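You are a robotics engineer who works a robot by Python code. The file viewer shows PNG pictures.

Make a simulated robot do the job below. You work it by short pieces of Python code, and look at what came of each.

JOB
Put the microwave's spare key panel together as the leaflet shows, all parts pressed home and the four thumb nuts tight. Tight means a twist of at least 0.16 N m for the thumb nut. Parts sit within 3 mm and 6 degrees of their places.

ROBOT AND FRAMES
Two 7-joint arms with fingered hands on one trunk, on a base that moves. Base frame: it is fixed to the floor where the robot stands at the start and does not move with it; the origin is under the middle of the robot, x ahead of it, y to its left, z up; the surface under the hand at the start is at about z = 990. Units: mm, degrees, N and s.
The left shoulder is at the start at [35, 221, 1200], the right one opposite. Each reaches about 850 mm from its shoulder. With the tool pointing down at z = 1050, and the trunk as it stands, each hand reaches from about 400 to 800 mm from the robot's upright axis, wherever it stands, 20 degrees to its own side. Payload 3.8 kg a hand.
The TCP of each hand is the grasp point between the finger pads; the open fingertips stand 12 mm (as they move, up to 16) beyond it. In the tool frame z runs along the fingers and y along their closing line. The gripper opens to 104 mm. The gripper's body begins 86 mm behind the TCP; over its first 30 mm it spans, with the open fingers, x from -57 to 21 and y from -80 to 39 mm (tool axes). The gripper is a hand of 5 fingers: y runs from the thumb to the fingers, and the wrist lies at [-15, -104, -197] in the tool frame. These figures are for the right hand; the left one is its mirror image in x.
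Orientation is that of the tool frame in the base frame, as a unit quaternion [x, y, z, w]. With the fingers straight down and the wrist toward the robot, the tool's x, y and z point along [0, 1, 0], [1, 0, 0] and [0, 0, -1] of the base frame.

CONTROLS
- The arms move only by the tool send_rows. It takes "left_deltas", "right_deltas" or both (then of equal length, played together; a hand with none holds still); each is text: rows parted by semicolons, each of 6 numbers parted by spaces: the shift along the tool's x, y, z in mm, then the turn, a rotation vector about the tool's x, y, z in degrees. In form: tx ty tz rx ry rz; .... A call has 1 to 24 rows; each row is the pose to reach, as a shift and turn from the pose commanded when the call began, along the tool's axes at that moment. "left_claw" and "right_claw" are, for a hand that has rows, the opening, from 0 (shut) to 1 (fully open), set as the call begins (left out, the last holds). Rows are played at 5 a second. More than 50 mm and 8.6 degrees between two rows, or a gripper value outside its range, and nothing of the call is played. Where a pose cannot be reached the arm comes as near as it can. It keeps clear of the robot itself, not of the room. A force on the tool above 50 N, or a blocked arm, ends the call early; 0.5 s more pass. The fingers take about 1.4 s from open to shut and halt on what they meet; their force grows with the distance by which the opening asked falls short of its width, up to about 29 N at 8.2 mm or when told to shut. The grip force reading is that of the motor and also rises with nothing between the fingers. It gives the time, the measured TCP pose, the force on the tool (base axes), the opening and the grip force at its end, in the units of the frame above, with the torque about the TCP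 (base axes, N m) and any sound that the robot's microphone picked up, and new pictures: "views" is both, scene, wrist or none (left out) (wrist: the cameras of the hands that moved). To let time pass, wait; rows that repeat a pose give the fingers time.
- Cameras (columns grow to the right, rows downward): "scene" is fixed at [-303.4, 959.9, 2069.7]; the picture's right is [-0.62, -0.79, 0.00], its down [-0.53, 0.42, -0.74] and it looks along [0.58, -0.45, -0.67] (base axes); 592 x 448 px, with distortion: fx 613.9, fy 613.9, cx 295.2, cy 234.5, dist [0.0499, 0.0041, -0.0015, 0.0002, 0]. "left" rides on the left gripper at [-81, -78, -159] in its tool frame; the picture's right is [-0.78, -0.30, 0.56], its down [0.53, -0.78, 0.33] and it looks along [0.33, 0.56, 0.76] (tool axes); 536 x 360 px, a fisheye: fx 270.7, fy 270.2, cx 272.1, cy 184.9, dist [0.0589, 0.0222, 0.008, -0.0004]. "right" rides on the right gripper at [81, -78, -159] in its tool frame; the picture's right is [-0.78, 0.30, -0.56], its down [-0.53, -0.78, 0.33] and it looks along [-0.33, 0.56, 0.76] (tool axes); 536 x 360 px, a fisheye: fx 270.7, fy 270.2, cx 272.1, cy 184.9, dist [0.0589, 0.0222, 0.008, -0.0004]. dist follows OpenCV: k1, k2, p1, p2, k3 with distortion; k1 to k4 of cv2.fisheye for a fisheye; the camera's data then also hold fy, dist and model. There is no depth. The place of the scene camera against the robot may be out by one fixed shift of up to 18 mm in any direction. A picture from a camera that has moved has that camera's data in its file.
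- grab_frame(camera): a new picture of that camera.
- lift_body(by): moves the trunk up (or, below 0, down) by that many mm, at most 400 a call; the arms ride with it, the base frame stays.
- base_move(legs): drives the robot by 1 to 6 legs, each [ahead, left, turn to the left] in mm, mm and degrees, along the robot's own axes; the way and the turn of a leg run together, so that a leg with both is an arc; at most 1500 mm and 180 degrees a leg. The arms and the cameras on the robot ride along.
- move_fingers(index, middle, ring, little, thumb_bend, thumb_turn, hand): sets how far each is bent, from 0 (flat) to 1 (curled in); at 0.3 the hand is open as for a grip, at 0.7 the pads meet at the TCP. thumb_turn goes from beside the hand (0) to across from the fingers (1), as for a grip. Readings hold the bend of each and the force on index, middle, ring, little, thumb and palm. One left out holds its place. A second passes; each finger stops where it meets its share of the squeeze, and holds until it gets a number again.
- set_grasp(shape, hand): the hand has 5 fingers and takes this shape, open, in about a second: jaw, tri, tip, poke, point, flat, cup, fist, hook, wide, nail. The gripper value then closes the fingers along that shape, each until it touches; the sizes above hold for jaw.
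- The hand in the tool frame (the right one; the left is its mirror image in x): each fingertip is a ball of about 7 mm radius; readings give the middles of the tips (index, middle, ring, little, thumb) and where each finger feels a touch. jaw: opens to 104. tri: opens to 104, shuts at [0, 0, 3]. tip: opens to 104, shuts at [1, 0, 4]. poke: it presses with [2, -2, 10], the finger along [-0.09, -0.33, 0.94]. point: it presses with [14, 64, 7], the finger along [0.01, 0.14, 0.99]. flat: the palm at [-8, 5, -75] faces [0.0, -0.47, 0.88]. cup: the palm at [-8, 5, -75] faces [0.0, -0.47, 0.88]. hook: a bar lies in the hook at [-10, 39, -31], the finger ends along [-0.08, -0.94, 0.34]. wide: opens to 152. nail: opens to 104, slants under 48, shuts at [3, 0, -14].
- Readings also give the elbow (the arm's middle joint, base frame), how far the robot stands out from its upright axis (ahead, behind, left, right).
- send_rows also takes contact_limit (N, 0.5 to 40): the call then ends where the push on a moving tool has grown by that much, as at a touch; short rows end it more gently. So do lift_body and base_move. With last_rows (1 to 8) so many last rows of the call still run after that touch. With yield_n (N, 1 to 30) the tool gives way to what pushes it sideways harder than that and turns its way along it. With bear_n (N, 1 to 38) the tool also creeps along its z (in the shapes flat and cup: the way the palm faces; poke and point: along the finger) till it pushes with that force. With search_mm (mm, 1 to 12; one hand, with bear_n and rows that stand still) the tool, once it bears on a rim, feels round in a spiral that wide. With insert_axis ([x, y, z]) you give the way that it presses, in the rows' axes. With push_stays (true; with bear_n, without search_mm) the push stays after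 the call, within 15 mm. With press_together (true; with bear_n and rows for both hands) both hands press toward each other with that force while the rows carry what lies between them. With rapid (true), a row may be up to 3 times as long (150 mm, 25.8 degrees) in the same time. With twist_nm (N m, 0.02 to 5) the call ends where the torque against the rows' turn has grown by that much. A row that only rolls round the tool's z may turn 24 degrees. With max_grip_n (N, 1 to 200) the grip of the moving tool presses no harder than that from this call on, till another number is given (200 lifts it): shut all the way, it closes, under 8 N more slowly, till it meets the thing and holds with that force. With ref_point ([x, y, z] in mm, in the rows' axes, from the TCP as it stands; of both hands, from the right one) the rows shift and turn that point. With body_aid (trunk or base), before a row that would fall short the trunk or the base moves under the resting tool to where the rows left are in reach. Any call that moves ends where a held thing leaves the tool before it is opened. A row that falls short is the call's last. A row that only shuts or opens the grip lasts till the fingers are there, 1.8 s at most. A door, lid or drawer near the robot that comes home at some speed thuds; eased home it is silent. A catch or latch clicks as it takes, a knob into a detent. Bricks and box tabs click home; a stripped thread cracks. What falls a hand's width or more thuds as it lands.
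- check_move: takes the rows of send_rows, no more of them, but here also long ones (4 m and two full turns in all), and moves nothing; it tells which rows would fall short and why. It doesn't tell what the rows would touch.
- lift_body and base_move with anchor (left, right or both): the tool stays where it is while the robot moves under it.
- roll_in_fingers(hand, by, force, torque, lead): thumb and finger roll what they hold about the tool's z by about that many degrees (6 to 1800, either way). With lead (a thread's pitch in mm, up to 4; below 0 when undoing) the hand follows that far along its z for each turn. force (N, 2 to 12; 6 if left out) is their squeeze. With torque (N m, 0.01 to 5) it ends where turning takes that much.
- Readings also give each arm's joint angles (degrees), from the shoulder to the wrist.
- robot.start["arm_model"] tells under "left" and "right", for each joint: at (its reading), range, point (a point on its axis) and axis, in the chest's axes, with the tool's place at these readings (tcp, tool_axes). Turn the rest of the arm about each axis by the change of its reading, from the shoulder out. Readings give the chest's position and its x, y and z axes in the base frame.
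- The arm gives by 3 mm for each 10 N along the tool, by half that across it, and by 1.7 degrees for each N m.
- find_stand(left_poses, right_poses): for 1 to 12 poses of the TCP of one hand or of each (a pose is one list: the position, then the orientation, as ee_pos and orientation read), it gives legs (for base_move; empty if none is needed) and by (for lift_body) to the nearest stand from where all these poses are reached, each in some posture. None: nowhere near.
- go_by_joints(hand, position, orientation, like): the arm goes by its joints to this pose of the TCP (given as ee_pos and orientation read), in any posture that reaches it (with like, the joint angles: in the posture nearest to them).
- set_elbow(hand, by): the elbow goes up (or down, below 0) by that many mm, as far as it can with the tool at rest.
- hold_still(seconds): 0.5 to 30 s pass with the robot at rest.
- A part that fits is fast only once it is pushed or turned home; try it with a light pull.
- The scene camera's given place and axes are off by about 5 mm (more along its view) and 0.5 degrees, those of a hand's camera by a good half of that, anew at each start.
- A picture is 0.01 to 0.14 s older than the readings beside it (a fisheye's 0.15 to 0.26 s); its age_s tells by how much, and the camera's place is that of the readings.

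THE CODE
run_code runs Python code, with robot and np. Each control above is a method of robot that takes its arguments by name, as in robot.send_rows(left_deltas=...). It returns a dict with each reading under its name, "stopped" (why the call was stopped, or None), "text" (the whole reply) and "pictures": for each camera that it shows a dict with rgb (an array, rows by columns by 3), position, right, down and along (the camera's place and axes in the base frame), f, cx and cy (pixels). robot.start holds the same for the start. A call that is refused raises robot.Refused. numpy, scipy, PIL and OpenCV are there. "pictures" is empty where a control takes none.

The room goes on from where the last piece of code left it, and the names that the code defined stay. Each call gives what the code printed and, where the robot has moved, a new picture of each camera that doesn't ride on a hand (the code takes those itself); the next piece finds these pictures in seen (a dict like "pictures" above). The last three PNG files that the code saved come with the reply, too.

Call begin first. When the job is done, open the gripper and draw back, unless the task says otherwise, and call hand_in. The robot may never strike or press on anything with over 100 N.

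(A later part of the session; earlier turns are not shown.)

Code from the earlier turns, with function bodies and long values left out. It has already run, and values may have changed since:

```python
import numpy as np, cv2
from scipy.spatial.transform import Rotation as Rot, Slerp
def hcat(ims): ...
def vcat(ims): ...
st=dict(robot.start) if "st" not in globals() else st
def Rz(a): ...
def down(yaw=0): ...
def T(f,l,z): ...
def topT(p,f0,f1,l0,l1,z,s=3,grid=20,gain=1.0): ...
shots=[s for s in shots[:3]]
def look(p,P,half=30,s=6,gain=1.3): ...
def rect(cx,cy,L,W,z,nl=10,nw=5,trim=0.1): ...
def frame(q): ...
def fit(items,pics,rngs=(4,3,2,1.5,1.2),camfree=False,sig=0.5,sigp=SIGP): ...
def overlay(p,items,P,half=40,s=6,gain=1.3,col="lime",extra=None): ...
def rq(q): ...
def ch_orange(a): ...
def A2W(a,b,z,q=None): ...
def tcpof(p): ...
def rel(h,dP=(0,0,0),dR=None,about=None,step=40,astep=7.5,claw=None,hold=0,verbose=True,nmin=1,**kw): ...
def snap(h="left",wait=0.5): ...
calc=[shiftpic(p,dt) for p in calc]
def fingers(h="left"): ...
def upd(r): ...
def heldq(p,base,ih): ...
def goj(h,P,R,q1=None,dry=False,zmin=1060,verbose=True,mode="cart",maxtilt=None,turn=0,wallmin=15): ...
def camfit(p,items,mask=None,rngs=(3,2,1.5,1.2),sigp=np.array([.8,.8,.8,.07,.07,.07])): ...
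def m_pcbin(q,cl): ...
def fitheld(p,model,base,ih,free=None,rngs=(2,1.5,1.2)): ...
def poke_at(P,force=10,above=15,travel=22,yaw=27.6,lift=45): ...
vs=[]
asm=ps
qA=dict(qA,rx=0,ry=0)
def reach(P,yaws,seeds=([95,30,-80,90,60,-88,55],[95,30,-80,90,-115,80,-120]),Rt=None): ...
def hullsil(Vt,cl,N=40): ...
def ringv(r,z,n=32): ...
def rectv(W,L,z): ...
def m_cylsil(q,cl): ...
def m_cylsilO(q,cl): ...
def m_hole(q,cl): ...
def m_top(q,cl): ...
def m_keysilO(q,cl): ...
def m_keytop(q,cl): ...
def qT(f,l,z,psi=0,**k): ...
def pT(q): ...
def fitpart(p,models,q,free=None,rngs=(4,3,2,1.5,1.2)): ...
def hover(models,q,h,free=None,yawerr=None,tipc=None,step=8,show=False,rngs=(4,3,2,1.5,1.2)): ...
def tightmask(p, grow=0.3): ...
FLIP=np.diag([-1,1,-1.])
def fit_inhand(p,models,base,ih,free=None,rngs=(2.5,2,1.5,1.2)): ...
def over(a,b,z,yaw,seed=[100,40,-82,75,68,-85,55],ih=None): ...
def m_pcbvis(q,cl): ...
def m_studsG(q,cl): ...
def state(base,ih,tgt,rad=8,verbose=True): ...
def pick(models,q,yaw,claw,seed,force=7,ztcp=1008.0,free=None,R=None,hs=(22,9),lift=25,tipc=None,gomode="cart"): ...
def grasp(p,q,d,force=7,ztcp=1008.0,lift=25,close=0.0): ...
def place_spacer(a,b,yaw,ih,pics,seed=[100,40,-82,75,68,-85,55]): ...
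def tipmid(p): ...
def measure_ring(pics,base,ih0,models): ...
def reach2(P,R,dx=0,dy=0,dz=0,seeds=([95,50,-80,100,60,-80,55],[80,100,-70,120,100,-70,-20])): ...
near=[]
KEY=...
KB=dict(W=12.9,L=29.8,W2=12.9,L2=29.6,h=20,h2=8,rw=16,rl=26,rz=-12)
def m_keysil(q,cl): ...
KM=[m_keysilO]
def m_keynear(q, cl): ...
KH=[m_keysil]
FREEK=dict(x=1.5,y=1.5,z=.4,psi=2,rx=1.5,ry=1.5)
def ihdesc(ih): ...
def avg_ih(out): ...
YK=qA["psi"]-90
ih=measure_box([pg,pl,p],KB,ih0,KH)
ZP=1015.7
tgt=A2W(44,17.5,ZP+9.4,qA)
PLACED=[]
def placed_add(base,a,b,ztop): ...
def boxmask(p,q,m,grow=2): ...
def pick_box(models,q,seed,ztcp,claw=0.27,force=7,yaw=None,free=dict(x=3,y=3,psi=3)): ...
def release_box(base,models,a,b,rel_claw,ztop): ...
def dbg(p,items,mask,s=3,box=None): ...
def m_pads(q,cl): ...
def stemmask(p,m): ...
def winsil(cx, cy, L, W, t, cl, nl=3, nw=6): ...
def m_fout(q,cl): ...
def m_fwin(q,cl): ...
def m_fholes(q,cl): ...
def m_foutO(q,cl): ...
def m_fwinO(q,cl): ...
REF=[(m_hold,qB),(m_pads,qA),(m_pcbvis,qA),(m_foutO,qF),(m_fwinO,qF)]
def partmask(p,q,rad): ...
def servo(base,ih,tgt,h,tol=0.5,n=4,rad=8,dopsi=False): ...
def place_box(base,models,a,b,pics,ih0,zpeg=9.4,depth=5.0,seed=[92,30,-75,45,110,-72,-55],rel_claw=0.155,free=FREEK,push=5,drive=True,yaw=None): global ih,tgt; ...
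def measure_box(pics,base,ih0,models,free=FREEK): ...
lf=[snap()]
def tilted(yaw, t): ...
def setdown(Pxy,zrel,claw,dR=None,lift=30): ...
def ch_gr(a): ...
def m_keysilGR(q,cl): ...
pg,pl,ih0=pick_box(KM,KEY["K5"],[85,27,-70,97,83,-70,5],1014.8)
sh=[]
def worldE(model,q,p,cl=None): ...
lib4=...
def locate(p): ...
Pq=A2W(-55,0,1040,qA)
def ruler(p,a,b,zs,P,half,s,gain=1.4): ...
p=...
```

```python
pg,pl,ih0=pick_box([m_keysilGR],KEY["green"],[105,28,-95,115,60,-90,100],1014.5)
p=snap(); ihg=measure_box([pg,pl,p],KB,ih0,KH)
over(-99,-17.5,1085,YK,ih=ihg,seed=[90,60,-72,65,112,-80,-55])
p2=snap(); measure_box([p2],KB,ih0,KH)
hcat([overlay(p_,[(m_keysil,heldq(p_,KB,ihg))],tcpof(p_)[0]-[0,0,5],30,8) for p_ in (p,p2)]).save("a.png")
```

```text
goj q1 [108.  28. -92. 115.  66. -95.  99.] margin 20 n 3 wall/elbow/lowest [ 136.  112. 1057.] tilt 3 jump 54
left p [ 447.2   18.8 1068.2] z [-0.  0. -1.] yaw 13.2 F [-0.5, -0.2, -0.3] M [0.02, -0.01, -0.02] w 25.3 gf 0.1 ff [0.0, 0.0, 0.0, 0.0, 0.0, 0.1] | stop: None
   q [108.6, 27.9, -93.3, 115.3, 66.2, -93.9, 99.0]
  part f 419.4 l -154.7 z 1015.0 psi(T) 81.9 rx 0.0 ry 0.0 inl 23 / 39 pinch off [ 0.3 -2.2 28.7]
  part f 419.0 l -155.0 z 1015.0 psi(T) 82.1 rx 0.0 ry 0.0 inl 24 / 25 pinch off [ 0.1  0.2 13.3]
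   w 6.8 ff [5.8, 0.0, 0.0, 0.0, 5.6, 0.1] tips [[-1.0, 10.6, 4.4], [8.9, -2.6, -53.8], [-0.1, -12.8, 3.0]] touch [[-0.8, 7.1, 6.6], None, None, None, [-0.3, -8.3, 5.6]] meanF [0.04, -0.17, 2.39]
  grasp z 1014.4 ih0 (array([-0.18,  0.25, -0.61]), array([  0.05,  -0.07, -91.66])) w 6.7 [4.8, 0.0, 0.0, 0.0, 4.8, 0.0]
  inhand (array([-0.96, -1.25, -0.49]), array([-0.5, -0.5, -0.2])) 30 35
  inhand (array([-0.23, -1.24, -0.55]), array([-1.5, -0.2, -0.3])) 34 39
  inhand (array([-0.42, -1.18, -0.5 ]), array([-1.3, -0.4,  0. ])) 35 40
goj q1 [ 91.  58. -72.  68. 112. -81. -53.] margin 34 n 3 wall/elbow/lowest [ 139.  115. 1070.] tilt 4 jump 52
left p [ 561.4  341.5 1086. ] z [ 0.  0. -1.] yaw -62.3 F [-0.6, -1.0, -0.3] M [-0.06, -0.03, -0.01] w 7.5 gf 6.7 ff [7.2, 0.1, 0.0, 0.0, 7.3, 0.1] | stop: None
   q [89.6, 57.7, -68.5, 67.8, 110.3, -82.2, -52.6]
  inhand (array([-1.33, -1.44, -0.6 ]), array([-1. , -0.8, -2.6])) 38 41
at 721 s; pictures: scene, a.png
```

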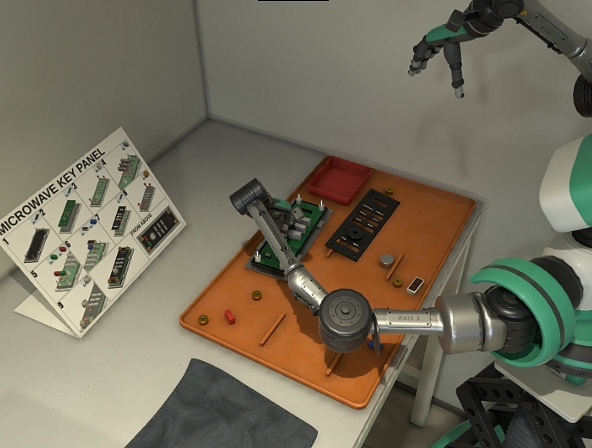

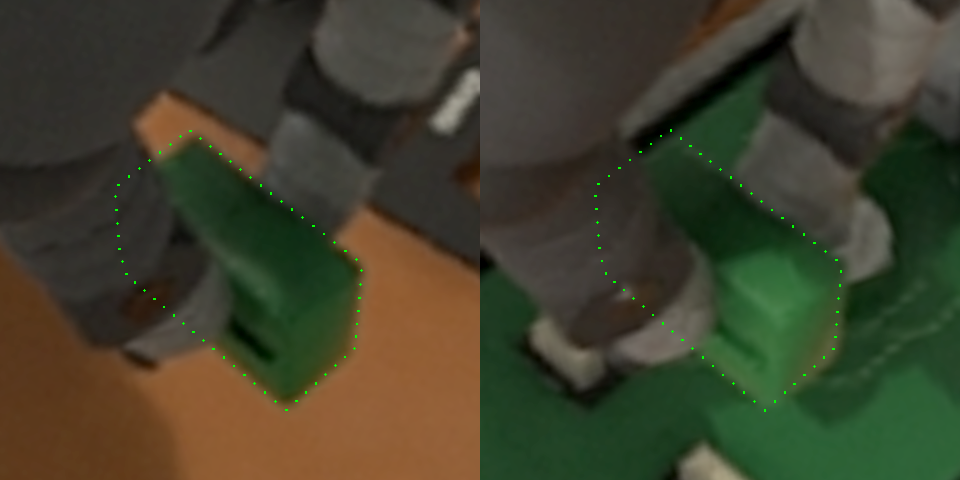

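```python
def insert(base,models,a,b,ih_,zpeg=9.4,depth=5.0,rel_claw=0.155,push=5,first=True,lim=3):
    global ih,tgt
    ih=ih_; tgt=A2W(a,b,ZP+zpeg,qA); ims=[]
    if first: servo(base,ih,tgt,14,dopsi=True,n=1,tol=1)
    pc,q,bot,e=servo(base,ih,tgt,2.5,dopsi=True,tol=0.55,n=8)
    ims.append(overlay(pc,[(models[0],q),(m_pads,qA)],tgt+[0,0,5],35,6,extra=[tgt,bot]))
    if np.hypot(*e[:2])>0.85: hcat(ims).save("a.png"); print("not aligned"); return False
    r=rel("left",[0,0,-(e[2]+depth+5)],step=0.8,contact_limit=lim,verbose=False); snapd="snap" in r["text"] or "click" in r["text"]
    pc,q,bot,e=state(base,ih,tgt); fingers()
    if e[2]<-2:
        r=rel("left",[0,0,-3.5],step=0.5,contact_limit=push,verbose=False); snapd|="snap" in r["text"] or "click" in r["text"]
        pc,q,bot,e=state(base,ih,tgt); fingers()
    ims.append(overlay(pc,[(models[0],q),(m_pads,qA)],tgt+[0,0,5],35,6))
    ok=snapd and e[2]<-depth
    if ok: ims.append(release_box(base,models,a,b,rel_claw,q["z"]))
    hcat(ims).save("a.png"); print("snap",snapd,"ok",ok)
    return ok
ih2=measure_box([p2],KB,ih0,KH)
ihm=((ihg[0]+ih2[0])/2,Rot.from_matrix([ihg[1],ih2[1]]).mean().as_matrix())
ok=insert(KB,KH,-99,-17.5,ihm,rel_claw=0.16)
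```

```text
inhand (array([-1.33, -1.44, -0.6 ]), array([-1. , -0.8, -2.6])) 38 41
  err a,b,z [ 1.    0.46 41.16] psi 1.5 rx -1.0 ry -0.1 | cam [1.5 0.3 0.2] 350 / 353 F [-0.13, -0.09, 0.03]
  err a,b,z [-1.18 -0.51 12.83] psi -0.0 rx -1.1 ry -0.1 | cam [ 1.1 -0.3  0.7] 272 / 284 F [0.09, -0.23, 0.03]
  err a,b,z [-1.24 -0.36 12.98] psi -0.0 rx -1.1 ry -0.1 | cam [ 1.3 -0.2  0.7] 274 / 284 F [-0.16, 0.11, -0.3]
  err a,b,z [1.13 0.72 1.91] psi -0.0 rx -1.0 ry 0.1 | cam [1.  0.3 0.1] 259 / 269 F [-0.44, -0.3, 0.04]
  err a,b,z [0.28 0.35 2.64] psi -0.0 rx -1.0 ry -0.0 | cam [0.7 1.1 1.1] 253 / 269 F [0.07, 0.03, 0.0]
   SOUND: ['heard: snap']
left p [ 560.5  340.8 1036.4] z [ 0.  0. -1.] yaw -63.8 F [0.1, 0.0, 1.4] M [-0.07, 0.0, 0.01] w 8.4 gf 6.9 ff [7.6, 0.0, 0.1, 0.0, 7.0, 0.1] | stop: stopped in row 16 (left hand): the force on the tool changed by as much as was asked; the commanded pose now lies on the row's line, as far along as the tool got
  err a,b,z [-0.09 -0.3  -7.4 ] psi 0.0 rx -1.1 ry -0.1 | cam [1.4 0.1 1. ] 224 / 241 F [-0.04, 0.1, 1.53]
   w 8.4 ff [7.8, 0.0, 0.2, 0.0, 7.2, 0.1] tips [[-1.0, 10.0, 4.7], [9.3, -2.0, -58.7], [0.1, -13.4, 3.2]] touch [[-1.3, 5.7, 5.8], None, None, None, [-0.6, -7.3, 3.7]] meanF [-0.04, 0.1, 1.53]
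  err a,b,z [ 0.08 -0.38 -7.8 ] psi 0.0 rx -1.1 ry -0.2 | cam [1.  0.  1.1] 220 / 235 F [-0.15, 0.72, 5.83]
   w 8.5 ff [9.1, 0.1, 0.0, 0.0, 8.5, 0.0] tips [[-1.0, 10.0, 4.7], [9.3, -2.0, -58.7], [0.1, -13.4, 3.2]] touch [[-0.9, 7.0, 6.7], None, None, None, [-0.1, -8.1, 3.8]] meanF [-0.15, 0.72, 5.83]
   w 16.4 ff [0.0, 0.0, 0.0, 0.1, 0.0, 0.0] tips [[-0.2, 15.8, 4.0], [8.7, -3.4, -53.4], [0.7, -15.5, 2.9]] touch None meanF [-0.33, -0.09, 0.93]
  seated: {'x': 560.46, 'y': 342.0, 'z': 1037.45, 'psi': 26.65, 'rx': 0, 'ry': 0} 47 51
snap True ok True
at 739 s; pictures: scene, a.png
```

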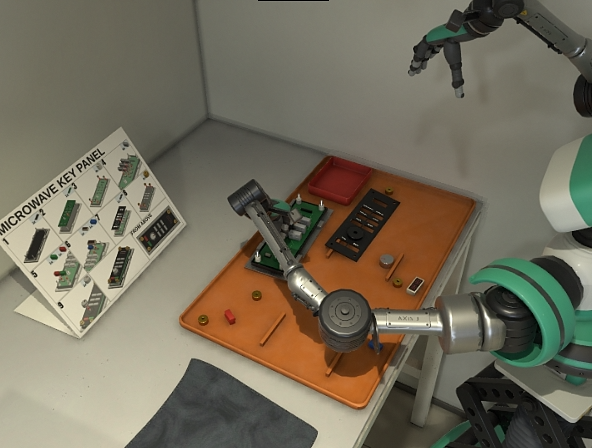

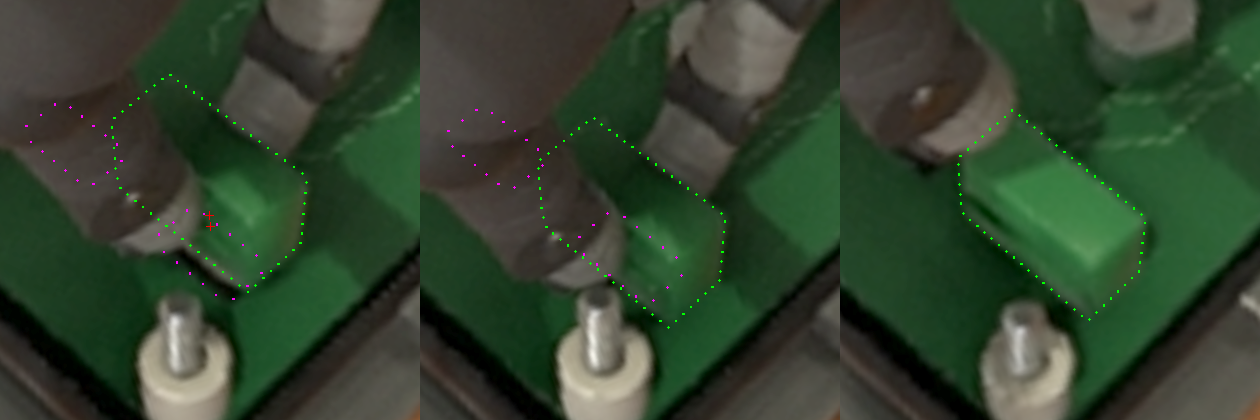

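```python
def ch_red(a): return 2*(a[...,1:2]-0.35*a[...,:1]-0.5*a[...,2:3])
def m_keysilR(q,cl): return m_keysil(q,cl)
m_keysilR.chan=ch_red
qs,_,info=fit([(m_keysilR,qT(662,303,1015,-30,**KB),dict(x=3,y=3,psi=10))],[lf[0],lf[1],calc[5],calc[6]],rngs=(5,4,3,2,1.5,1.2)); q=qs[0]; print(pT(q),info["inl"],info["n"]); KEY["red"]=q
print(reach(frame(q)[0],(q["psi"]+90,),seeds=([100,70,-85,90,60,-85,100],)))
p,q,d=pick([m_keysilR],q,q["psi"]+90,0.27,[105,70,-90,90,60,-90,100],free=dict(x=3,y=3,psi=3))
overlay(p,[(m_keysil,q)],frame(q)[0],45,7).save("a.png")
```

```text
f 662.1 l 301.5 z 1015.0 psi(T) -31.4 rx 0.0 ry 0.0 134 193
[(81.35752028148923, 19, [91, 73, -85, 90, 52, -96, 95])]
goj q1 [105.  73. -94.  89.  56. -99.  92.] margin 16 n 3 wall/elbow/lowest [ 411.  104. 1053.] tilt 4 jump 54
left p [ 493.8  535.8 1067. ] z [ 0.   -0.01 -1.  ] yaw 81.2 F [-0.2, 0.2, 0.5] M [0.01, -0.04, -0.01] w 26.9 gf 0.1 ff [0.1, 0.0, 0.0, 0.0, 0.0, 0.1] | stop: None
   q [99.2, 72.7, -86.3, 88.6, 54.0, -100.4, 90.6]
  part f 662.2 l 301.8 z 1015.0 psi(T) -32.9 rx 0.0 ry 0.0 inl 28 / 36 pinch off [ 0.1  0.  28. ]
  part f 661.3 l 302.3 z 1015.0 psi(T) -32.8 rx 0.0 ry 0.0 inl 20 / 20 pinch off [ 1.9 -0.3 14. ]
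at 746 s; pictures: scene, a.png
```

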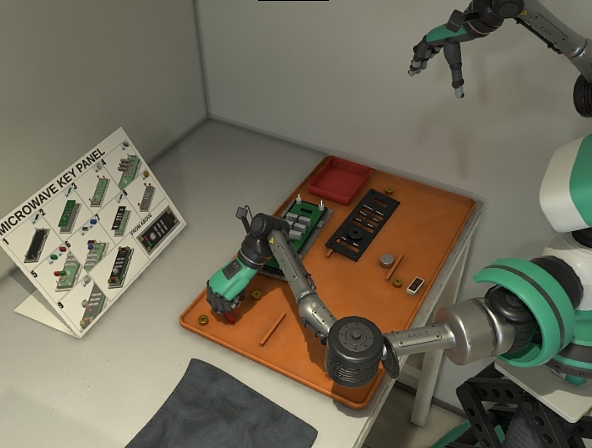

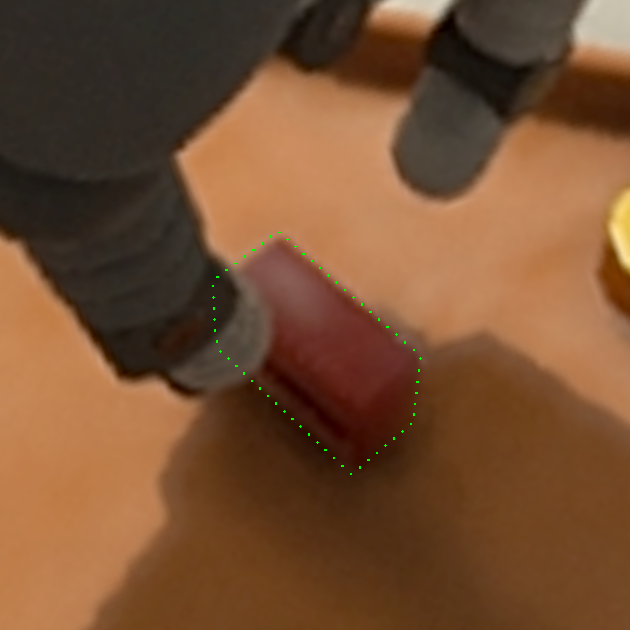

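```python
pg,pl,ih0=grasp(p,q,d,ztcp=1014.5,force=7)
assert min(st["left_finger forces"][0],st["left_finger forces"][4])>1.5
rel("left",[0,0,50],step=25,verbose=False)
ok=place_box(KB,KH,-99,17.5,[pg,pl],ih0,rel_claw=0.16,seed=[92,55,-72,55,112,-82,-58])
```

```text
w 7.6 ff [6.7, 0.1, 0.0, 0.1, 6.4, 0.1] tips [[-1.1, 10.5, 3.8], [7.6, -2.6, -57.3], [-0.1, -12.7, 2.6]] touch [[-0.9, 5.8, 6.9], None, None, None, [0.2, -8.1, 3.7]] meanF [-0.61, 0.73, 1.35]
  grasp z 1014.4 ih0 (array([-0.62,  1.46, -0.57]), array([-0.03, -0.07, 91.29])) w 7.6 [6.1, 0.0, 0.0, 0.0, 6.2, 0.0]
goj q1 [ 93.  51. -72.  53. 112. -84. -60.] margin 31 n 3 wall/elbow/lowest [ 414.  115. 1066.] tilt 4 jump 51
left p [ 591.3  360.9 1079.8] z [-0. -0. -1.] yaw -62.3 F [0.3, -0.3, 0.1] M [-0.02, -0.02, 0.0] w 7.6 gf 7.2 ff [6.3, 0.1, 0.0, 0.1, 6.4, 0.0] | stop: None
   q [91.6, 50.2, -69.5, 52.4, 109.6, -84.9, -59.9]
  inhand (array([ 0.08, -1.37, -0.54]), array([-0.3,  0.3,  1.2])) 26 26
  inhand (array([-1.57, -1.62, -0.51]), array([-0.9, -0.2,  1.2])) 38 38
  inhand (array([-2.57, -1.83, -0.47]), array([-0.1, -0.5, -2.7])) 37 40
  err a,b,z [-2.66 -1.6  35.  ] psi 183.0 rx -0.5 ry 0.6 | cam [ 1.1 -1.1 -0.2] 296 / 311 F [-0.25, -0.02, 0.53]
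  err a,b,z [ 0.1   0.18 14.06] psi 179.7 rx -0.2 ry 0.5 | cam [ 0.9 -0.6  0.4] 265 / 279 F [0.25, 0.15, 0.01]
  err a,b,z [ 0.03  0.23 14.02] psi 179.7 rx -0.2 ry 0.5 | cam [ 1.  -0.6  0.3] 242 / 269 F [-0.17, 0.21, -0.64]
  err a,b,z [ 1.22 -0.02  3.35] psi 179.7 rx -0.2 ry 0.5 | cam [ 0.6 -0.8  0.7] 221 / 240 F [0.08, -0.13, -0.19]
  err a,b,z [-0.21  0.5   3.47] psi 179.7 rx -0.1 ry 0.4 | cam [ 0.  -1.3  0.1] 214 / 236 F [-0.17, 0.14, -0.03]
   SOUND: ['heard: snap']
left p [ 592.8  358.6 1036.3] z [ 0.  0. -1.] yaw -65.4 F [0.8, -1.3, 1.0] M [-0.05, 0.01, 0.01] w 7.7 gf 6.4 ff [7.3, 0.0, 0.0, 0.0, 6.0, 0.0] | stop: stopped in row 16 (left hand): the force on the tool changed by as much as was asked; the commanded pose now lies on the row's line, as far along as the tool got
  err a,b,z [-1.05 -0.15 -7.5 ] psi 179.7 rx -0.3 ry 0.5 | cam [ 1.  -0.3  0.3] 177 / 198 F [0.34, -0.57, 1.16]
   w 7.7 ff [7.5, 0.0, 0.0, 0.1, 6.1, 0.1] tips [[-2.2, 8.4, 2.9], [8.4, -2.6, -58.7], [-2.6, -14.0, 2.8]] touch [[-1.9, 5.3, 5.2], None, None, None, [-1.3, -8.1, 2.7]] meanF [0.34, -0.57, 1.16]
  err a,b,z [-1.05 -0.29 -7.69] psi 179.8 rx -0.3 ry 0.3 | cam [ 0.6 -0.7  0.7] 179 / 195 F [0.36, 0.12, 4.04]
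   w 8.2 ff [8.1, 0.1, 0.1, 0.1, 7.1, 0.0] tips [[-2.2, 8.4, 2.9], [8.4, -2.6, -58.7], [-2.6, -14.0, 2.8]] touch [[-1.9, 4.8, 5.8], None, None, None, [-0.6, -8.5, 3.1]] meanF [0.36, 0.12, 4.04]
   w 16.5 ff [0.1, 0.1, 0.1, 0.1, 0.2, 0.0] tips [[-1.5, 15.6, 4.1], [7.6, -4.6, -54.4], [-1.1, -16.4, 3.6]] touch None meanF [-0.15, -0.09, 0.7]
  seated: {'x': 591.55, 'y': 358.53, 'z': 1036.11, 'psi': 27.02, 'rx': 0, 'ry': 0} 40 49
snap True ok True
at 777 s; pictures: scene, a.png
```

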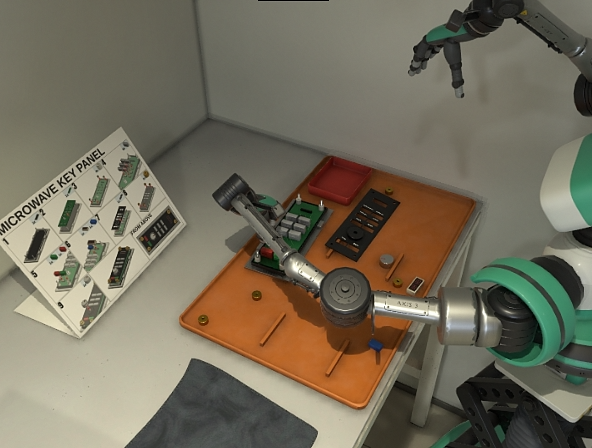

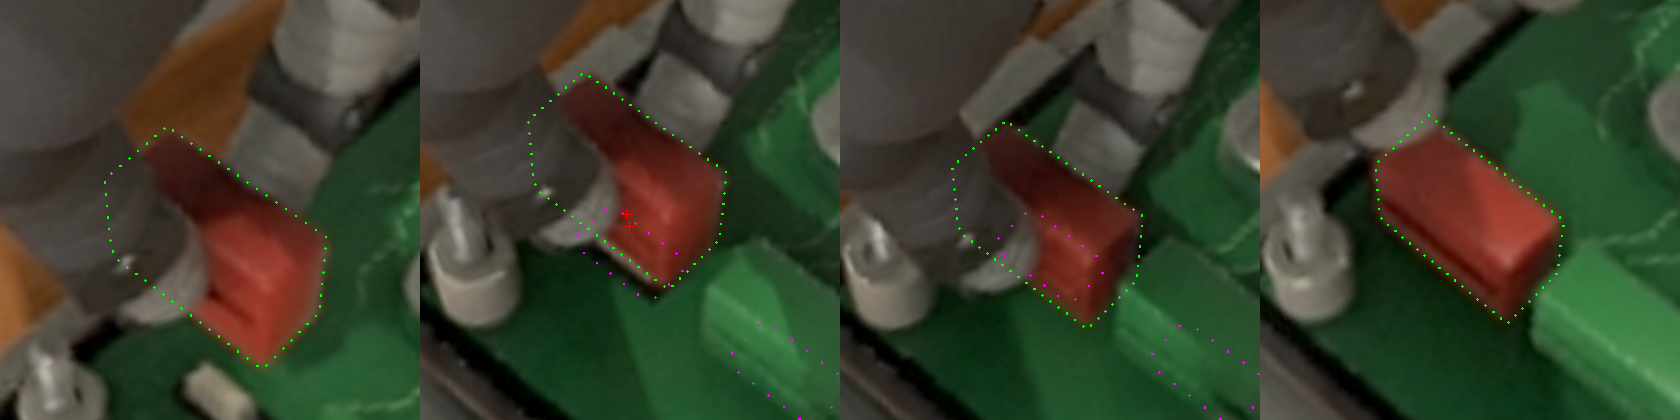

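```python
rel("left",[0,0,15],verbose=False)
r=upd(robot.base_move(legs=[[-140,0,0]])); print(r["stopped"],st["robot x, y, heading"])
dp=[]
goj("left",T(350,225,1060),down(-75),q1=[68,92,-62,113,122,-69,-62],zmin=1045); dp.append(snap())
goj("left",T(420,250,1060),down(-40),q1=[70,95,-62,120,100,-60,-20],zmin=1045); dp.append(snap())
goj("left",T(360,40,1060),down(-40),q1=[75,65,-66,120,75,-64,15],zmin=1045); dp.append(snap())
goj("left",T(390,70,1045),down(15),q1=[97,58,-88,122,58,-86,85],zmin=1030); dp.append(snap())
Pd=T(333,7,1005); Pbl=T(345,211,1005)
vcat([hcat([look(p,Pd,35,7) for p in (dp[2],dp[3],near[0])]),hcat([look(p,Pbl,35,7) for p in (dp[0],dp[1],calc[7])])]).save("a.png")
hcat([topT(dp[3],310,356,-30,45,1007,s=12,grid=10,gain=1.5),topT(dp[1],322,368,190,235,1007,s=12,grid=10,gain=1.5)]).save("b.png")
```

```text
None [-145.8, 0.0, 0.3]
goj q1 [ 71.  93. -59. 110. 125. -77. -60.] margin 34 n 2 wall/elbow/lowest [ 462.  101. 1049.] tilt 2 jump 55
left p [ 236.8  342.3 1060.7] z [-0. -0. -1.] yaw -75.2 F [0.4, -0.2, 0.5] M [0.0, -0.01, -0.03] w 16.5 gf 0.0 ff [0.0, 0.0, 0.0, 0.0, 0.1, 0.0] | stop: None
   q [72.0, 92.9, -60.2, 109.5, 125.2, -77.1, -60.1]
goj q1 [ 72.  94. -61. 107. 112. -63. -31.] margin 37 n 1 wall/elbow/lowest [ 531.  123. 1047.] tilt 1 jump 29
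left p [ 292.   392.2 1060.2] z [ 0.  0. -1.] yaw -40.0 F [0.7, 0.5, -0.2] M [0.01, -0.03, -0.01] w 16.5 gf 0.0 ff [0.0, 0.0, 0.1, 0.0, 0.1, 0.1] | stop: None
   q [70.0, 94.5, -58.9, 106.6, 111.7, -63.3, -30.9]
goj q1 [ 78.  68. -63. 120.  83. -67.  11.] margin 24 n 2 wall/elbow/lowest [ 350.   88. 1040.] tilt 2 jump 41
[ 349.78   87.86 1039.54] 2.264078211250393 40.6252934481953
Traceback (most recent call last):
  File "code95", line 7, in <module>
    goj("left",T(360,40,1060),down(-40),q1=[75,65,-66,120,75,-64,15],zmin=1045); dp.append(snap())
    ~~~^^^^^^^^^^^^^^^^^^^^^^^^^^^^^^^^^^^^^^^^^^^^^^^^^^^^^^^^^^^^^^^^^^^^^^^^
  File "code32", line 46, in goj
    if cl[0]<wallmin or cl[1]<10 or cl[2]<zmin or tilt>(t0+10 if maxtilt is None else maxtilt) or jump>70: print(cl,tilt,jump); raise RuntimeError("path not clear")
                                                                                                                                ^^^^^^^^^^^^^^^^^^^^^^^^^^^^^^^^^^^^
RuntimeError: path not clear
at 785 s; pictures: scene
```

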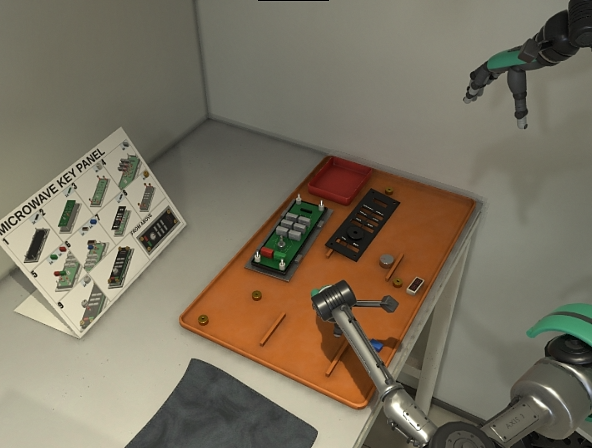

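```python
goj("left",T(360,40,1060),down(-40),q1=[75,65,-66,120,75,-64,15],zmin=1035); dp.append(snap())
goj("left",T(390,70,1050),down(15),q1=[97,58,-88,122,58,-86,85],zmin=1028); dp.append(snap())
Pd=T(333,7,1005); Pbl=T(345,211,1005)
vcat([hcat([look(p,Pd,35,7) for p in (dp[2],dp[3],near[0])]),hcat([look(p,Pbl,35,7) for p in (dp[0],dp[1],calc[7])])]).save("a.png")
hcat([topT(dp[3],310,356,-30,45,1007,s=12,grid=10,gain=1.5),topT(dp[1],322,368,190,235,1007,s=12,grid=10,gain=1.5)]).save("b.png")
```

```text
goj q1 [ 78.  68. -63. 120.  83. -67.  11.] margin 24 n 2 wall/elbow/lowest [ 350.   88. 1040.] tilt 2 jump 41
left p [ 317.   176.9 1060.9] z [-0. -0. -1.] yaw -39.9 F [0.2, 0.3, -0.2] M [-0.01, 0.02, -0.01] w 16.5 gf 0.0 ff [0.1, 0.0, 0.0, 0.1, 0.1, 0.0] | stop: None
   q [76.2, 67.7, -60.8, 119.9, 83.3, -67.4, 11.0]
goj q1 [ 99.  65. -87. 125.  59. -85.  76.] margin 19 n 2 wall/elbow/lowest [ 348.   85. 1039.] tilt 4 jump 55
left p [ 333.7  216.  1051.5] z [-0. -0. -1.] yaw 15.0 F [0.0, -0.1, 0.4] M [-0.01, -0.03, 0.03] w 16.5 gf 0.0 ff [0.0, 0.0, 0.1, 0.0, 0.0, 0.1] | stop: None
   q [95.2, 64.6, -83.4, 124.7, 58.7, -85.6, 74.9]
at 791 s; pictures: scene, a.png, b.png
```

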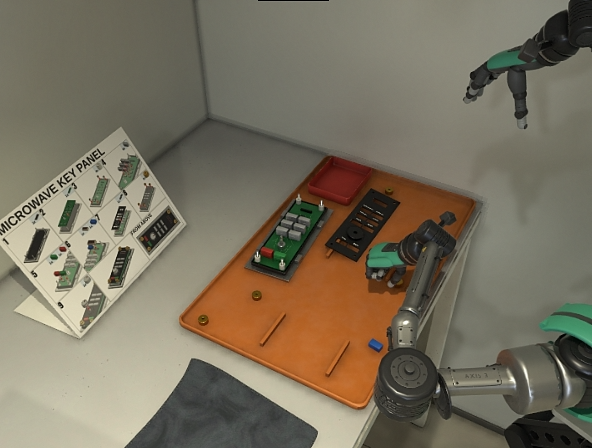

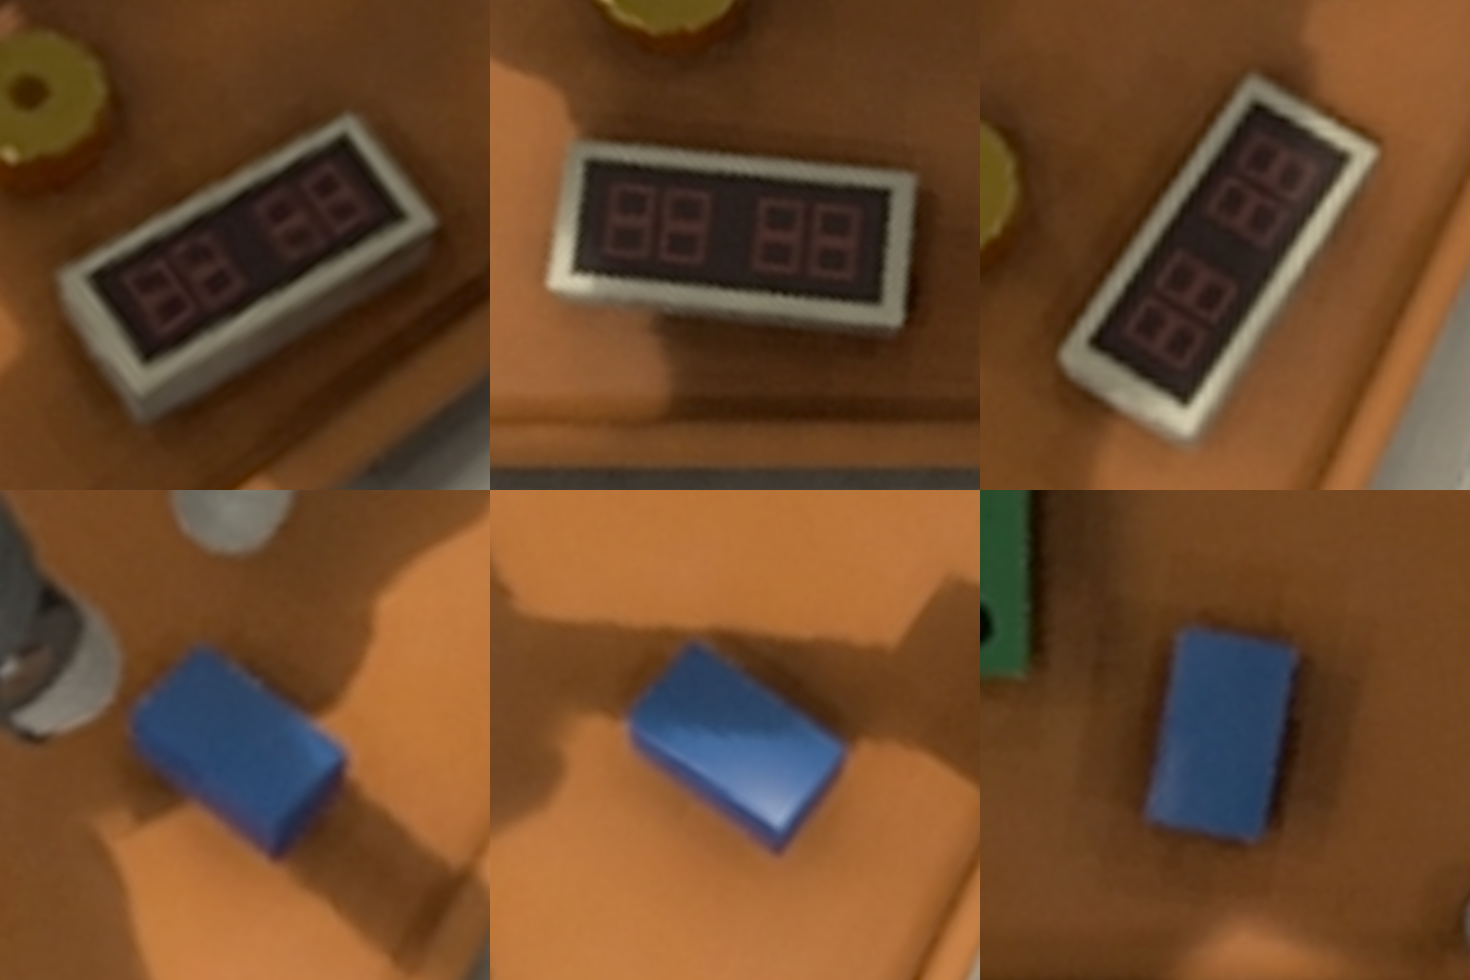

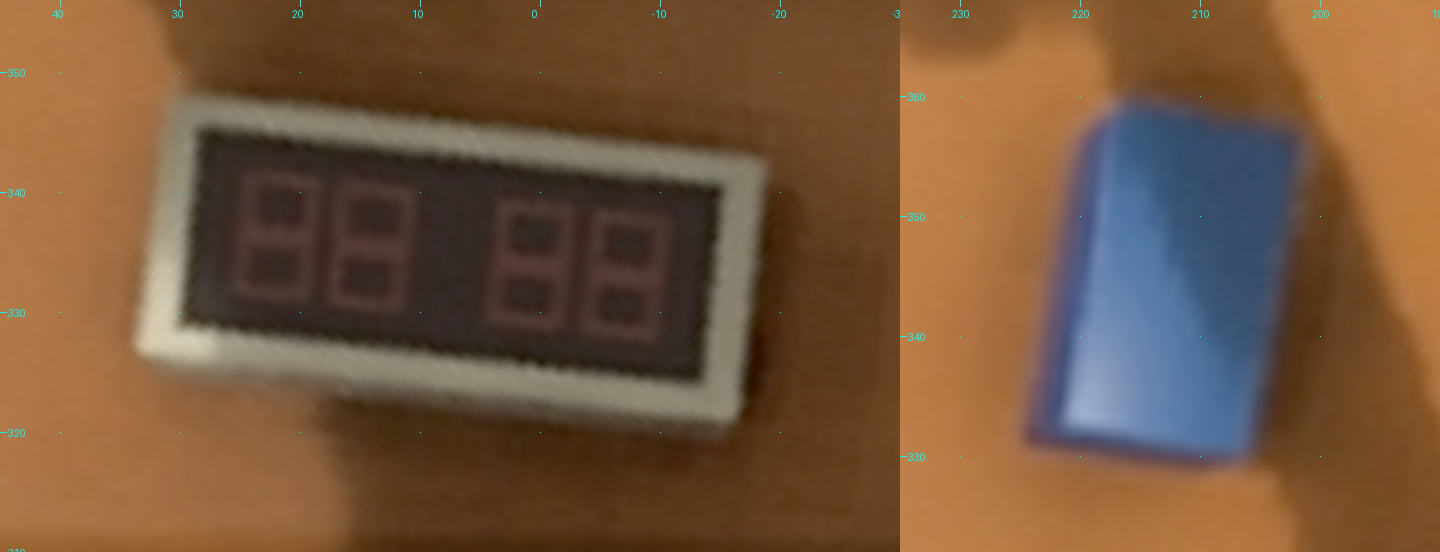

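```python
def m_boxsil(q,cl): return hullsil(np.vstack([rectv(q["W"]-.8,q["L"]-.8,0),rectv(q["W"],q["L"],-0.4),rectv(q["W"],q["L"],-q["h"])]),cl,70)
def m_boxsilO(q,cl): return m_boxsil(q,cl)
m_boxsilO.chan=ch_orange
def m_dwin(q,cl): return rect(0,0,q["ww"],q["wl"],0.1,5,14,0.1)
qD=qT(334.5,7,1007,84,W=22,L=50,h=12,ww=16,wl=44); qR=qT(344.5,212,1006,-8,W=16,L=28,h=11)
qs,_,info=fit([(m_dwin,qD,dict(x=3,y=3,z=3,psi=3,ww=2,wl=2)),(m_boxsilO,qD,dict(W=2,L=2,h=3))],[dp[2],dp[3],near[0],near[1],calc[8]],camfree=True,rngs=(3,2,1.5,1.2)); qD=qs[0]; print(pT(qD),rq(qD),info["sd"],info["inl"],info["n"])
qs,_,info=fit([(m_boxsilO,qR,dict(x=3,y=3,z=3,psi=3,W=2,L=2,h=3))],[dp[0],dp[1],calc[7],calc[0]],camfree=True,rngs=(3,2,1.5,1.2)); qR=qs[0]; print(pT(qR),rq(qR),info["sd"],info["inl"],info["n"])
qD.update(z=1007.0,h=12)
DM=[m_dwin,m_boxsilO]
p,q,d=pick(DM,qD,qD["psi"]-180,0.62,[70,62,-60,108,100,-68,-28],free=dict(x=3,y=3,psi=3))
qs,_,info=fit([(m_dwin,q,dict(x=3,y=3,z=3,psi=3)),(m_boxsilO,q,dict(W=1,L=1,h=3))],[dp[2],dp[3],near[0],near[1],shots[-2],shots[-1]],camfree=True,rngs=(2,1.5,1.2)); print(pT(qs[0]),rq(qs[0]),info["sd"])
fingers(); overlay(p,[(m_boxsil,q),(m_dwin,q)],frame(q)[0],50,7).save("a.png")
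```

```text
f 333.8 l 7.7 z 1007.6 psi(T) 83.6 rx 0.0 ry 0.0 {'x': 304.71, 'y': 136.48, 'z': 1007.6, 'psi': 106.42, 'W': 22.52, 'L': 50.27, 'h': 13.07, 'ww': 16.82, 'wl': 43.86} {'0x': 0.41, '0y': 0.38, '0z': 1.21, '0psi': 0.15, '0ww': 0.12, '0wl': 0.25, '1W': 0.2, '1L': 0.33, '1h': 1.03} 372 403
f 344.9 l 211.9 z 1007.9 psi(T) -10.5 rx 0.0 ry 0.0 {'x': 235.84, 'y': 329.05, 'z': 1007.88, 'psi': 12.29, 'W': 16.07, 'L': 27.63, 'h': 10.43} {'0x': 0.49, '0y': 0.49, '0z': 1.4, '0psi': 0.26, '0W': 0.14, '0L': 0.19, '0h': 0.47} 270 279
goj q1 [ 76.  58. -58. 110. 101. -74. -25.] margin 34 n 2 wall/elbow/lowest [ 314.   72. 1037.] tilt 4 jump 53
[ 314.32   72.18 1037.32] 3.914148982879945 53.37761089352526
Traceback (most recent call last):
  File "code97", line 11, in <module>
    p,q,d=pick(DM,qD,qD["psi"]-180,0.62,[70,62,-60,108,100,-68,-28],free=dict(x=3,y=3,psi=3))
          ~~~~^^^^^^^^^^^^^^^^^^^^^^^^^^^^^^^^^^^^^^^^^^^^^^^^^^^^^^^^^^^^^^^^^^^^^^^^^^^^^^^
  File "code53", line 22, in pick
    goj("left",P,R,q1=seed,zmin=1045)
    ~~~^^^^^^^^^^^^^^^^^^^^^^^^^^^^^^
  File "code32", line 46, in goj
    if cl[0]<wallmin or cl[1]<10 or cl[2]<zmin or tilt>(t0+10 if maxtilt is None else maxtilt) or jump>70: print(cl,tilt,jump); raise RuntimeError("path not clear")
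                                                                                                                                ^^^^^^^^^^^^^^^^^^^^^^^^^^^^^^^^^^^^
RuntimeError: path not clear
at 792 s; pictures: scene
```

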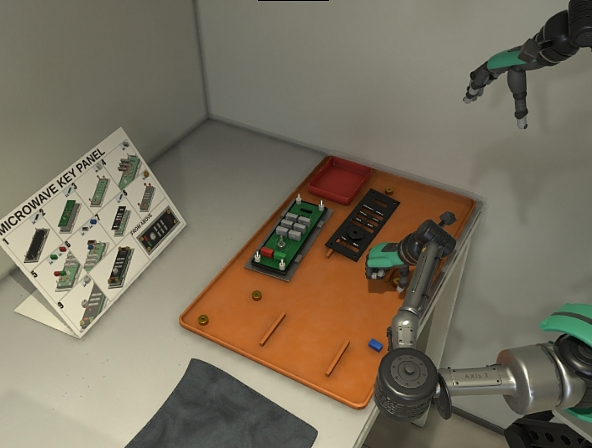

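```python
rel("left",[0,0,20],verbose=False)
qD.update(z=1007.5,h=12.5)
p,q,d=pick(DM,qD,qD["psi"]-180,0.62,[70,62,-60,108,100,-68,-28],free=dict(x=3,y=3,psi=3))
qs,_,info=fit([(m_dwin,q,dict(x=3,y=3,z=3,psi=3)),(m_boxsilO,q,dict(W=1,L=1,h=3))],[dp[2],dp[3],near[0],near[1],shots[-2],shots[-1]],camfree=True,rngs=(2,1.5,1.2)); print(pT(qs[0]),rq(qs[0]),info["sd"])
fingers(); overlay(p,[(m_boxsil,q),(m_dwin,q)],frame(q)[0],50,7).save("a.png")
```

```text
goj q1 [ 76.  58. -58. 110. 101. -74. -25.] margin 34 n 2 wall/elbow/lowest [ 314.   72. 1053.] tilt 4 jump 52
left p [ 306.1  136.3 1068.7] z [-0. -0. -1.] yaw -73.6 F [0.4, 0.6, 0.3] M [-0.01, -0.02, 0.02] w 65.2 gf 0.1 ff [0.1, 0.1, 0.0, 0.0, 0.1, 0.0] | stop: None
   q [75.9, 57.8, -58.6, 109.7, 101.2, -74.1, -24.8]
  part f 334.5 l 8.2 z 1007.5 psi(T) 83.8 rx 0.0 ry 0.0 inl 94 / 105 pinch off [-0.  -0.2 36.4]
  part f 333.8 l 8.2 z 1007.5 psi(T) 83.4 rx 0.0 ry 0.0 inl 74 / 78 pinch off [ 0.8 -0.5 12.7]
f 333.8 l 7.9 z 1007.7 psi(T) 83.6 rx 0.0 ry 0.0 {'x': 304.68, 'y': 136.7, 'z': 1007.66, 'psi': 106.45, 'W': 22.35, 'L': 50.38, 'h': 12.05, 'ww': 16.82, 'wl': 43.86} {'0x': 0.37, '0y': 0.35, '0z': 0.56, '0psi': 0.14, '1W': 0.16, '1L': 0.22, '1h': 0.41}
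   w 65.2 ff [0.1, 0.0, 0.0, 0.0, 0.0, 0.0] tips [[-1.0, 38.9, 3.9], [8.6, -4.1, -47.3], [0.7, -41.2, 2.7]] touch None meanF [-0.02, -0.37, -0.21]
at 798 s; pictures: scene, a.png
```

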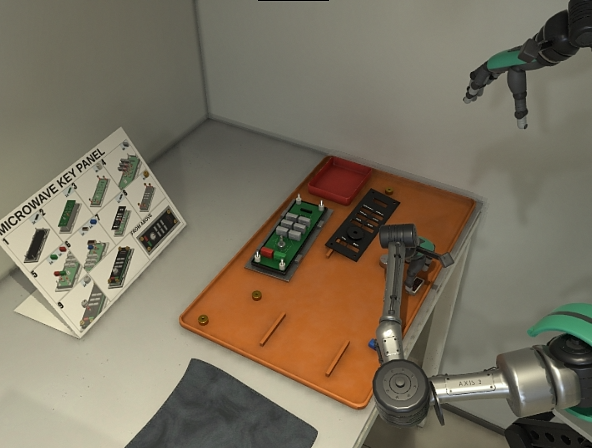

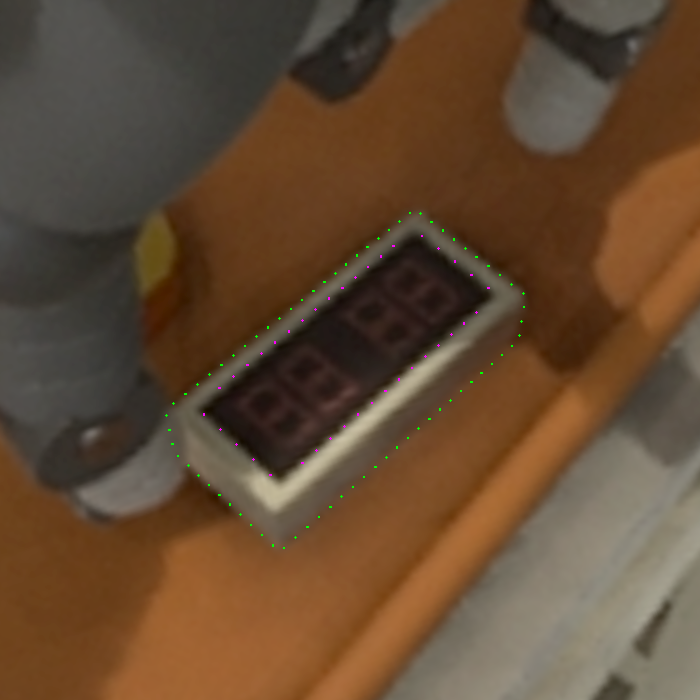

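```python
DB=dict(W=22.2,L=50.2,h=12.3,ww=16.8,wl=43.9); q.update(DB); q["z"]=1007.4
pg,pl,ih0=grasp(p,q,d,ztcp=1007.6,force=8)
def measure_end(pics,base,ih0,models,free=FREEK):
    out=[]
    Rsq=FLIP if ih0[1][1,1]>0 else FLIP@Rz(180)
    for p in pics:
        best=None
        for x0 in (-1.5,0,1.5):
            ih=(np.array([0.7*ih0[0][0]+x0,tipmid(p)[1]+0.4,ih0[0][2]]),Rsq)
            q,ih1,info=fit_inhand(p,models,base,ih,dict(free,x=3,y=3,rx=2.5,ry=2.5),rngs=(2.5,2,1.5,1.2))
            sc=info["inl"]-10*(info["med"] or 1)
            if best is None or sc>best[0]: best=(sc,ih1,info)
        print("  inhand",best[1][0].round(2),np.degrees(Rot.from_matrix(best[1][1]@Rsq.T).as_rotvec()).round(1),best[2]["inl"],best[2]["n"]); out.append(best[1])
    return avg_ih(out)
DH=[m_boxsil,m_dwin]
assert min(st["left_finger forces"][0],st["left_finger forces"][4])>1.5
rel("left",[0,0,50],step=25,verbose=False); p=snap()
ihd=measure_end([pg,pl,p],DB,ih0,DH)
hcat([overlay(p_,[(m,heldq(p_,DB,ihd)) for m in DH],tcpof(p_)[0],40,7) for p_ in (pg,p)]).save("a.png")
```

```text
w 44.6 ff [7.9, 0.1, 0.1, 0.0, 7.9, 0.1] tips [[0.6, 29.6, 4.0], [9.2, -3.8, -57.1], [0.5, -31.6, 3.5]] touch [[-0.1, 24.5, 4.3], None, None, None, [0.0, -26.7, 2.0]] meanF [0.43, 0.12, -0.3]
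  grasp z 1008.3 ih0 (array([-0.86,  0.66,  0.87]), array([  -0.35,   -0.18, -179.63])) w 44.6 [7.9, 0.1, 0.1, 0.0, 7.8, 0.1]
  inhand [-0.65 -0.47  1.11] [ 0.   0.5 -0.2] 92 97
  inhand [-0.65 -0.48  1.1 ] [-0.   0.5 -0.2] 94 97
  inhand [-0.34 -0.49  1.1 ] [0.2 0.7 0.5] 94 98
at 808 s; pictures: scene, a.png
```

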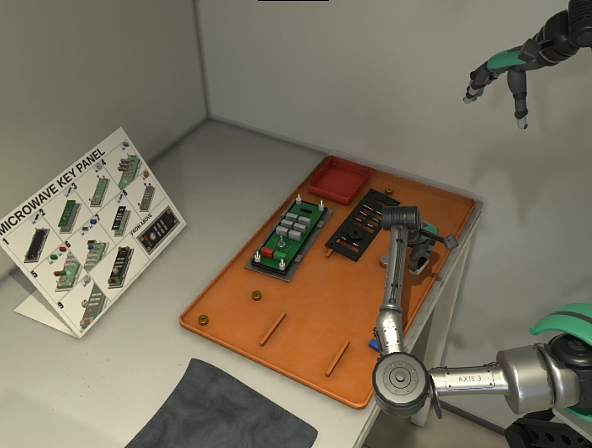

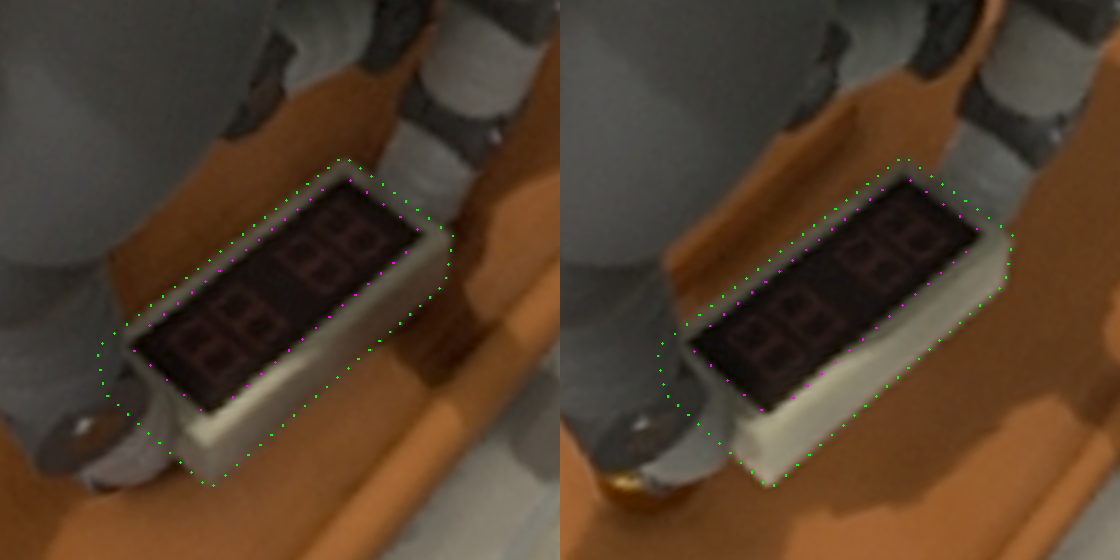

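```python
goj("left",T(430,0,1090),down(-10),q1=[92,50,-78,105,65,-78,45])
r=upd(robot.base_move(legs=[[140,0,0]])); print(r["stopped"],st["robot x, y, heading"]); fingers()
over(96,0,1080,qA["psi"],ih=ihd,seed=[100,30,-85,72,55,-82,65])
p=snap(); ihd=measure_end([pl,p],DB,ih0,DH)
ok=insert(DB,DH,96,0,ihd,zpeg=6.2,depth=4.0,rel_claw=0.56,push=7)
```

```text
goj q1 [ 93.  54. -75. 107.  67. -76.  44.] margin 37 n 2 wall/elbow/lowest [ 313.   74. 1068.] tilt 4 jump 54
left p [ 397.3  167.6 1090.6] z [-0.  0. -1.] yaw -10.1 F [-0.4, -0.2, 0.5] M [0.0, -0.01, 0.03] w 44.3 gf 8.0 ff [7.7, 0.0, 0.1, 0.0, 7.8, 0.0] | stop: None
   q [89.9, 52.9, -71.7, 107.2, 66.4, -77.8, 43.2]
None [-5.5, -1.2, 0.2]
   w 44.4 ff [8.0, 0.1, 0.0, 0.0, 8.1, 0.0] tips [[0.6, 29.6, 4.0], [9.0, -3.2, -59.4], [-1.2, -31.3, 2.6]] touch [[-0.2, 24.2, 4.1], None, None, None, [-1.5, -25.8, 2.8]] meanF None
goj q1 [ 99.  28. -85.  68.  57. -84.  68.] margin 31 n 1 wall/elbow/lowest [ 178.  108. 1067.] tilt 2 jump 39
left p [ 666.2  178.6 1082. ] z [-0.  0. -1.] yaw 27.7 F [0.2, 1.3, -0.6] M [0.03, -0.01, -0.01] w 44.0 gf 7.6 ff [7.4, 0.0, 0.0, 0.0, 7.5, 0.0] | stop: None
   q [95.4, 27.2, -79.6, 68.1, 52.5, -85.8, 66.1]
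  inhand [-0.65 -0.48  1.1 ] [-0.   0.5 -0.2] 94 97
  inhand [-0.74 -0.64  1.17] [ 0.1  0.4 -0.2] 90 97
  err a,b,z [-0.14 -0.1  45.52] psi 180.3 rx 0.8 ry 0.3 | cam [ 0.4 -0.1 -0.7] 71 / 93 F [-0.27, 0.0, -0.32]
  err a,b,z [ 0.66  0.27 15.02] psi 180.2 rx 0.7 ry 0.3 | cam [ 0.4 -0.2 -0.1] 52 / 55 F [-0.19, -0.27, 0.46]
  err a,b,z [ 0.18  0.03 14.62] psi 180.2 rx 0.8 ry 0.2 | cam [ 0.1  0.2 -0.3] 47 / 49 F [-0.19, 0.15, -0.04]
  err a,b,z [1.32 0.26 1.35] psi 180.2 rx 0.7 ry 0.3 | cam [ 0.2 -0.6 -0.3] 47 / 48 F [0.32, 0.16, -0.22]
  err a,b,z [1.37 0.29 1.35] psi 180.2 rx 0.7 ry 0.3 | cam [ 0.3 -0.7 -0.3] 49 / 49 F [-0.16, -0.28, -0.19]
  err a,b,z [-0.18  0.19  1.77] psi 180.2 rx 0.6 ry 0.2 | cam [ 0.8 -0.5 -0.4] 49 / 52 F [0.16, -0.34, -0.16]
left p [ 665.3  179.6 1033.7] z [ 0.  0. -1.] yaw 27.5 F [-0.4, -0.2, 1.0] M [0.01, -0.04, -0.01] w 45.0 gf 7.5 ff [8.1, 0.0, 0.1, 0.1, 8.1, 0.0] | stop: stopped in row 11 (left hand): the force on the tool changed by as much as was asked; the commanded pose now lies on the row's line, as far along as the tool got
  err a,b,z [-0.8  -0.13 -3.05] psi 180.2 rx 0.7 ry 0.1 | cam [ 0.5 -0.6 -1. ] 51 / 56 F [0.78, 0.62, 1.28]
   w 45.0 ff [8.8, 0.0, 0.0, 0.0, 7.3, 0.1] tips [[0.6, 29.6, 4.0], [9.0, -3.2, -59.4], [-0.1, -30.7, 3.0]] touch [[-0.6, 24.8, 3.9], None, None, None, [0.4, -25.2, 2.5]] meanF [0.78, 0.62, 1.28]
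  err a,b,z [ 0.57 -0.18 -3.82] psi 180.1 rx 0.7 ry 0.2 | cam [ 1.1 -0.4 -0.5] 49 / 53 F [0.5, 0.71, 4.15]
   w 45.1 ff [8.6, 0.0, 0.0, 0.0, 8.2, 0.0] tips [[0.6, 29.6, 4.0], [9.0, -3.2, -59.4], [-0.1, -30.7, 3.0]] touch [[0.1, 24.5, 4.5], None, None, None, [0.2, -25.0, 2.8]] meanF [0.5, 0.71, 4.15]
snap False ok False
at 826 s; pictures: scene, a.png
```

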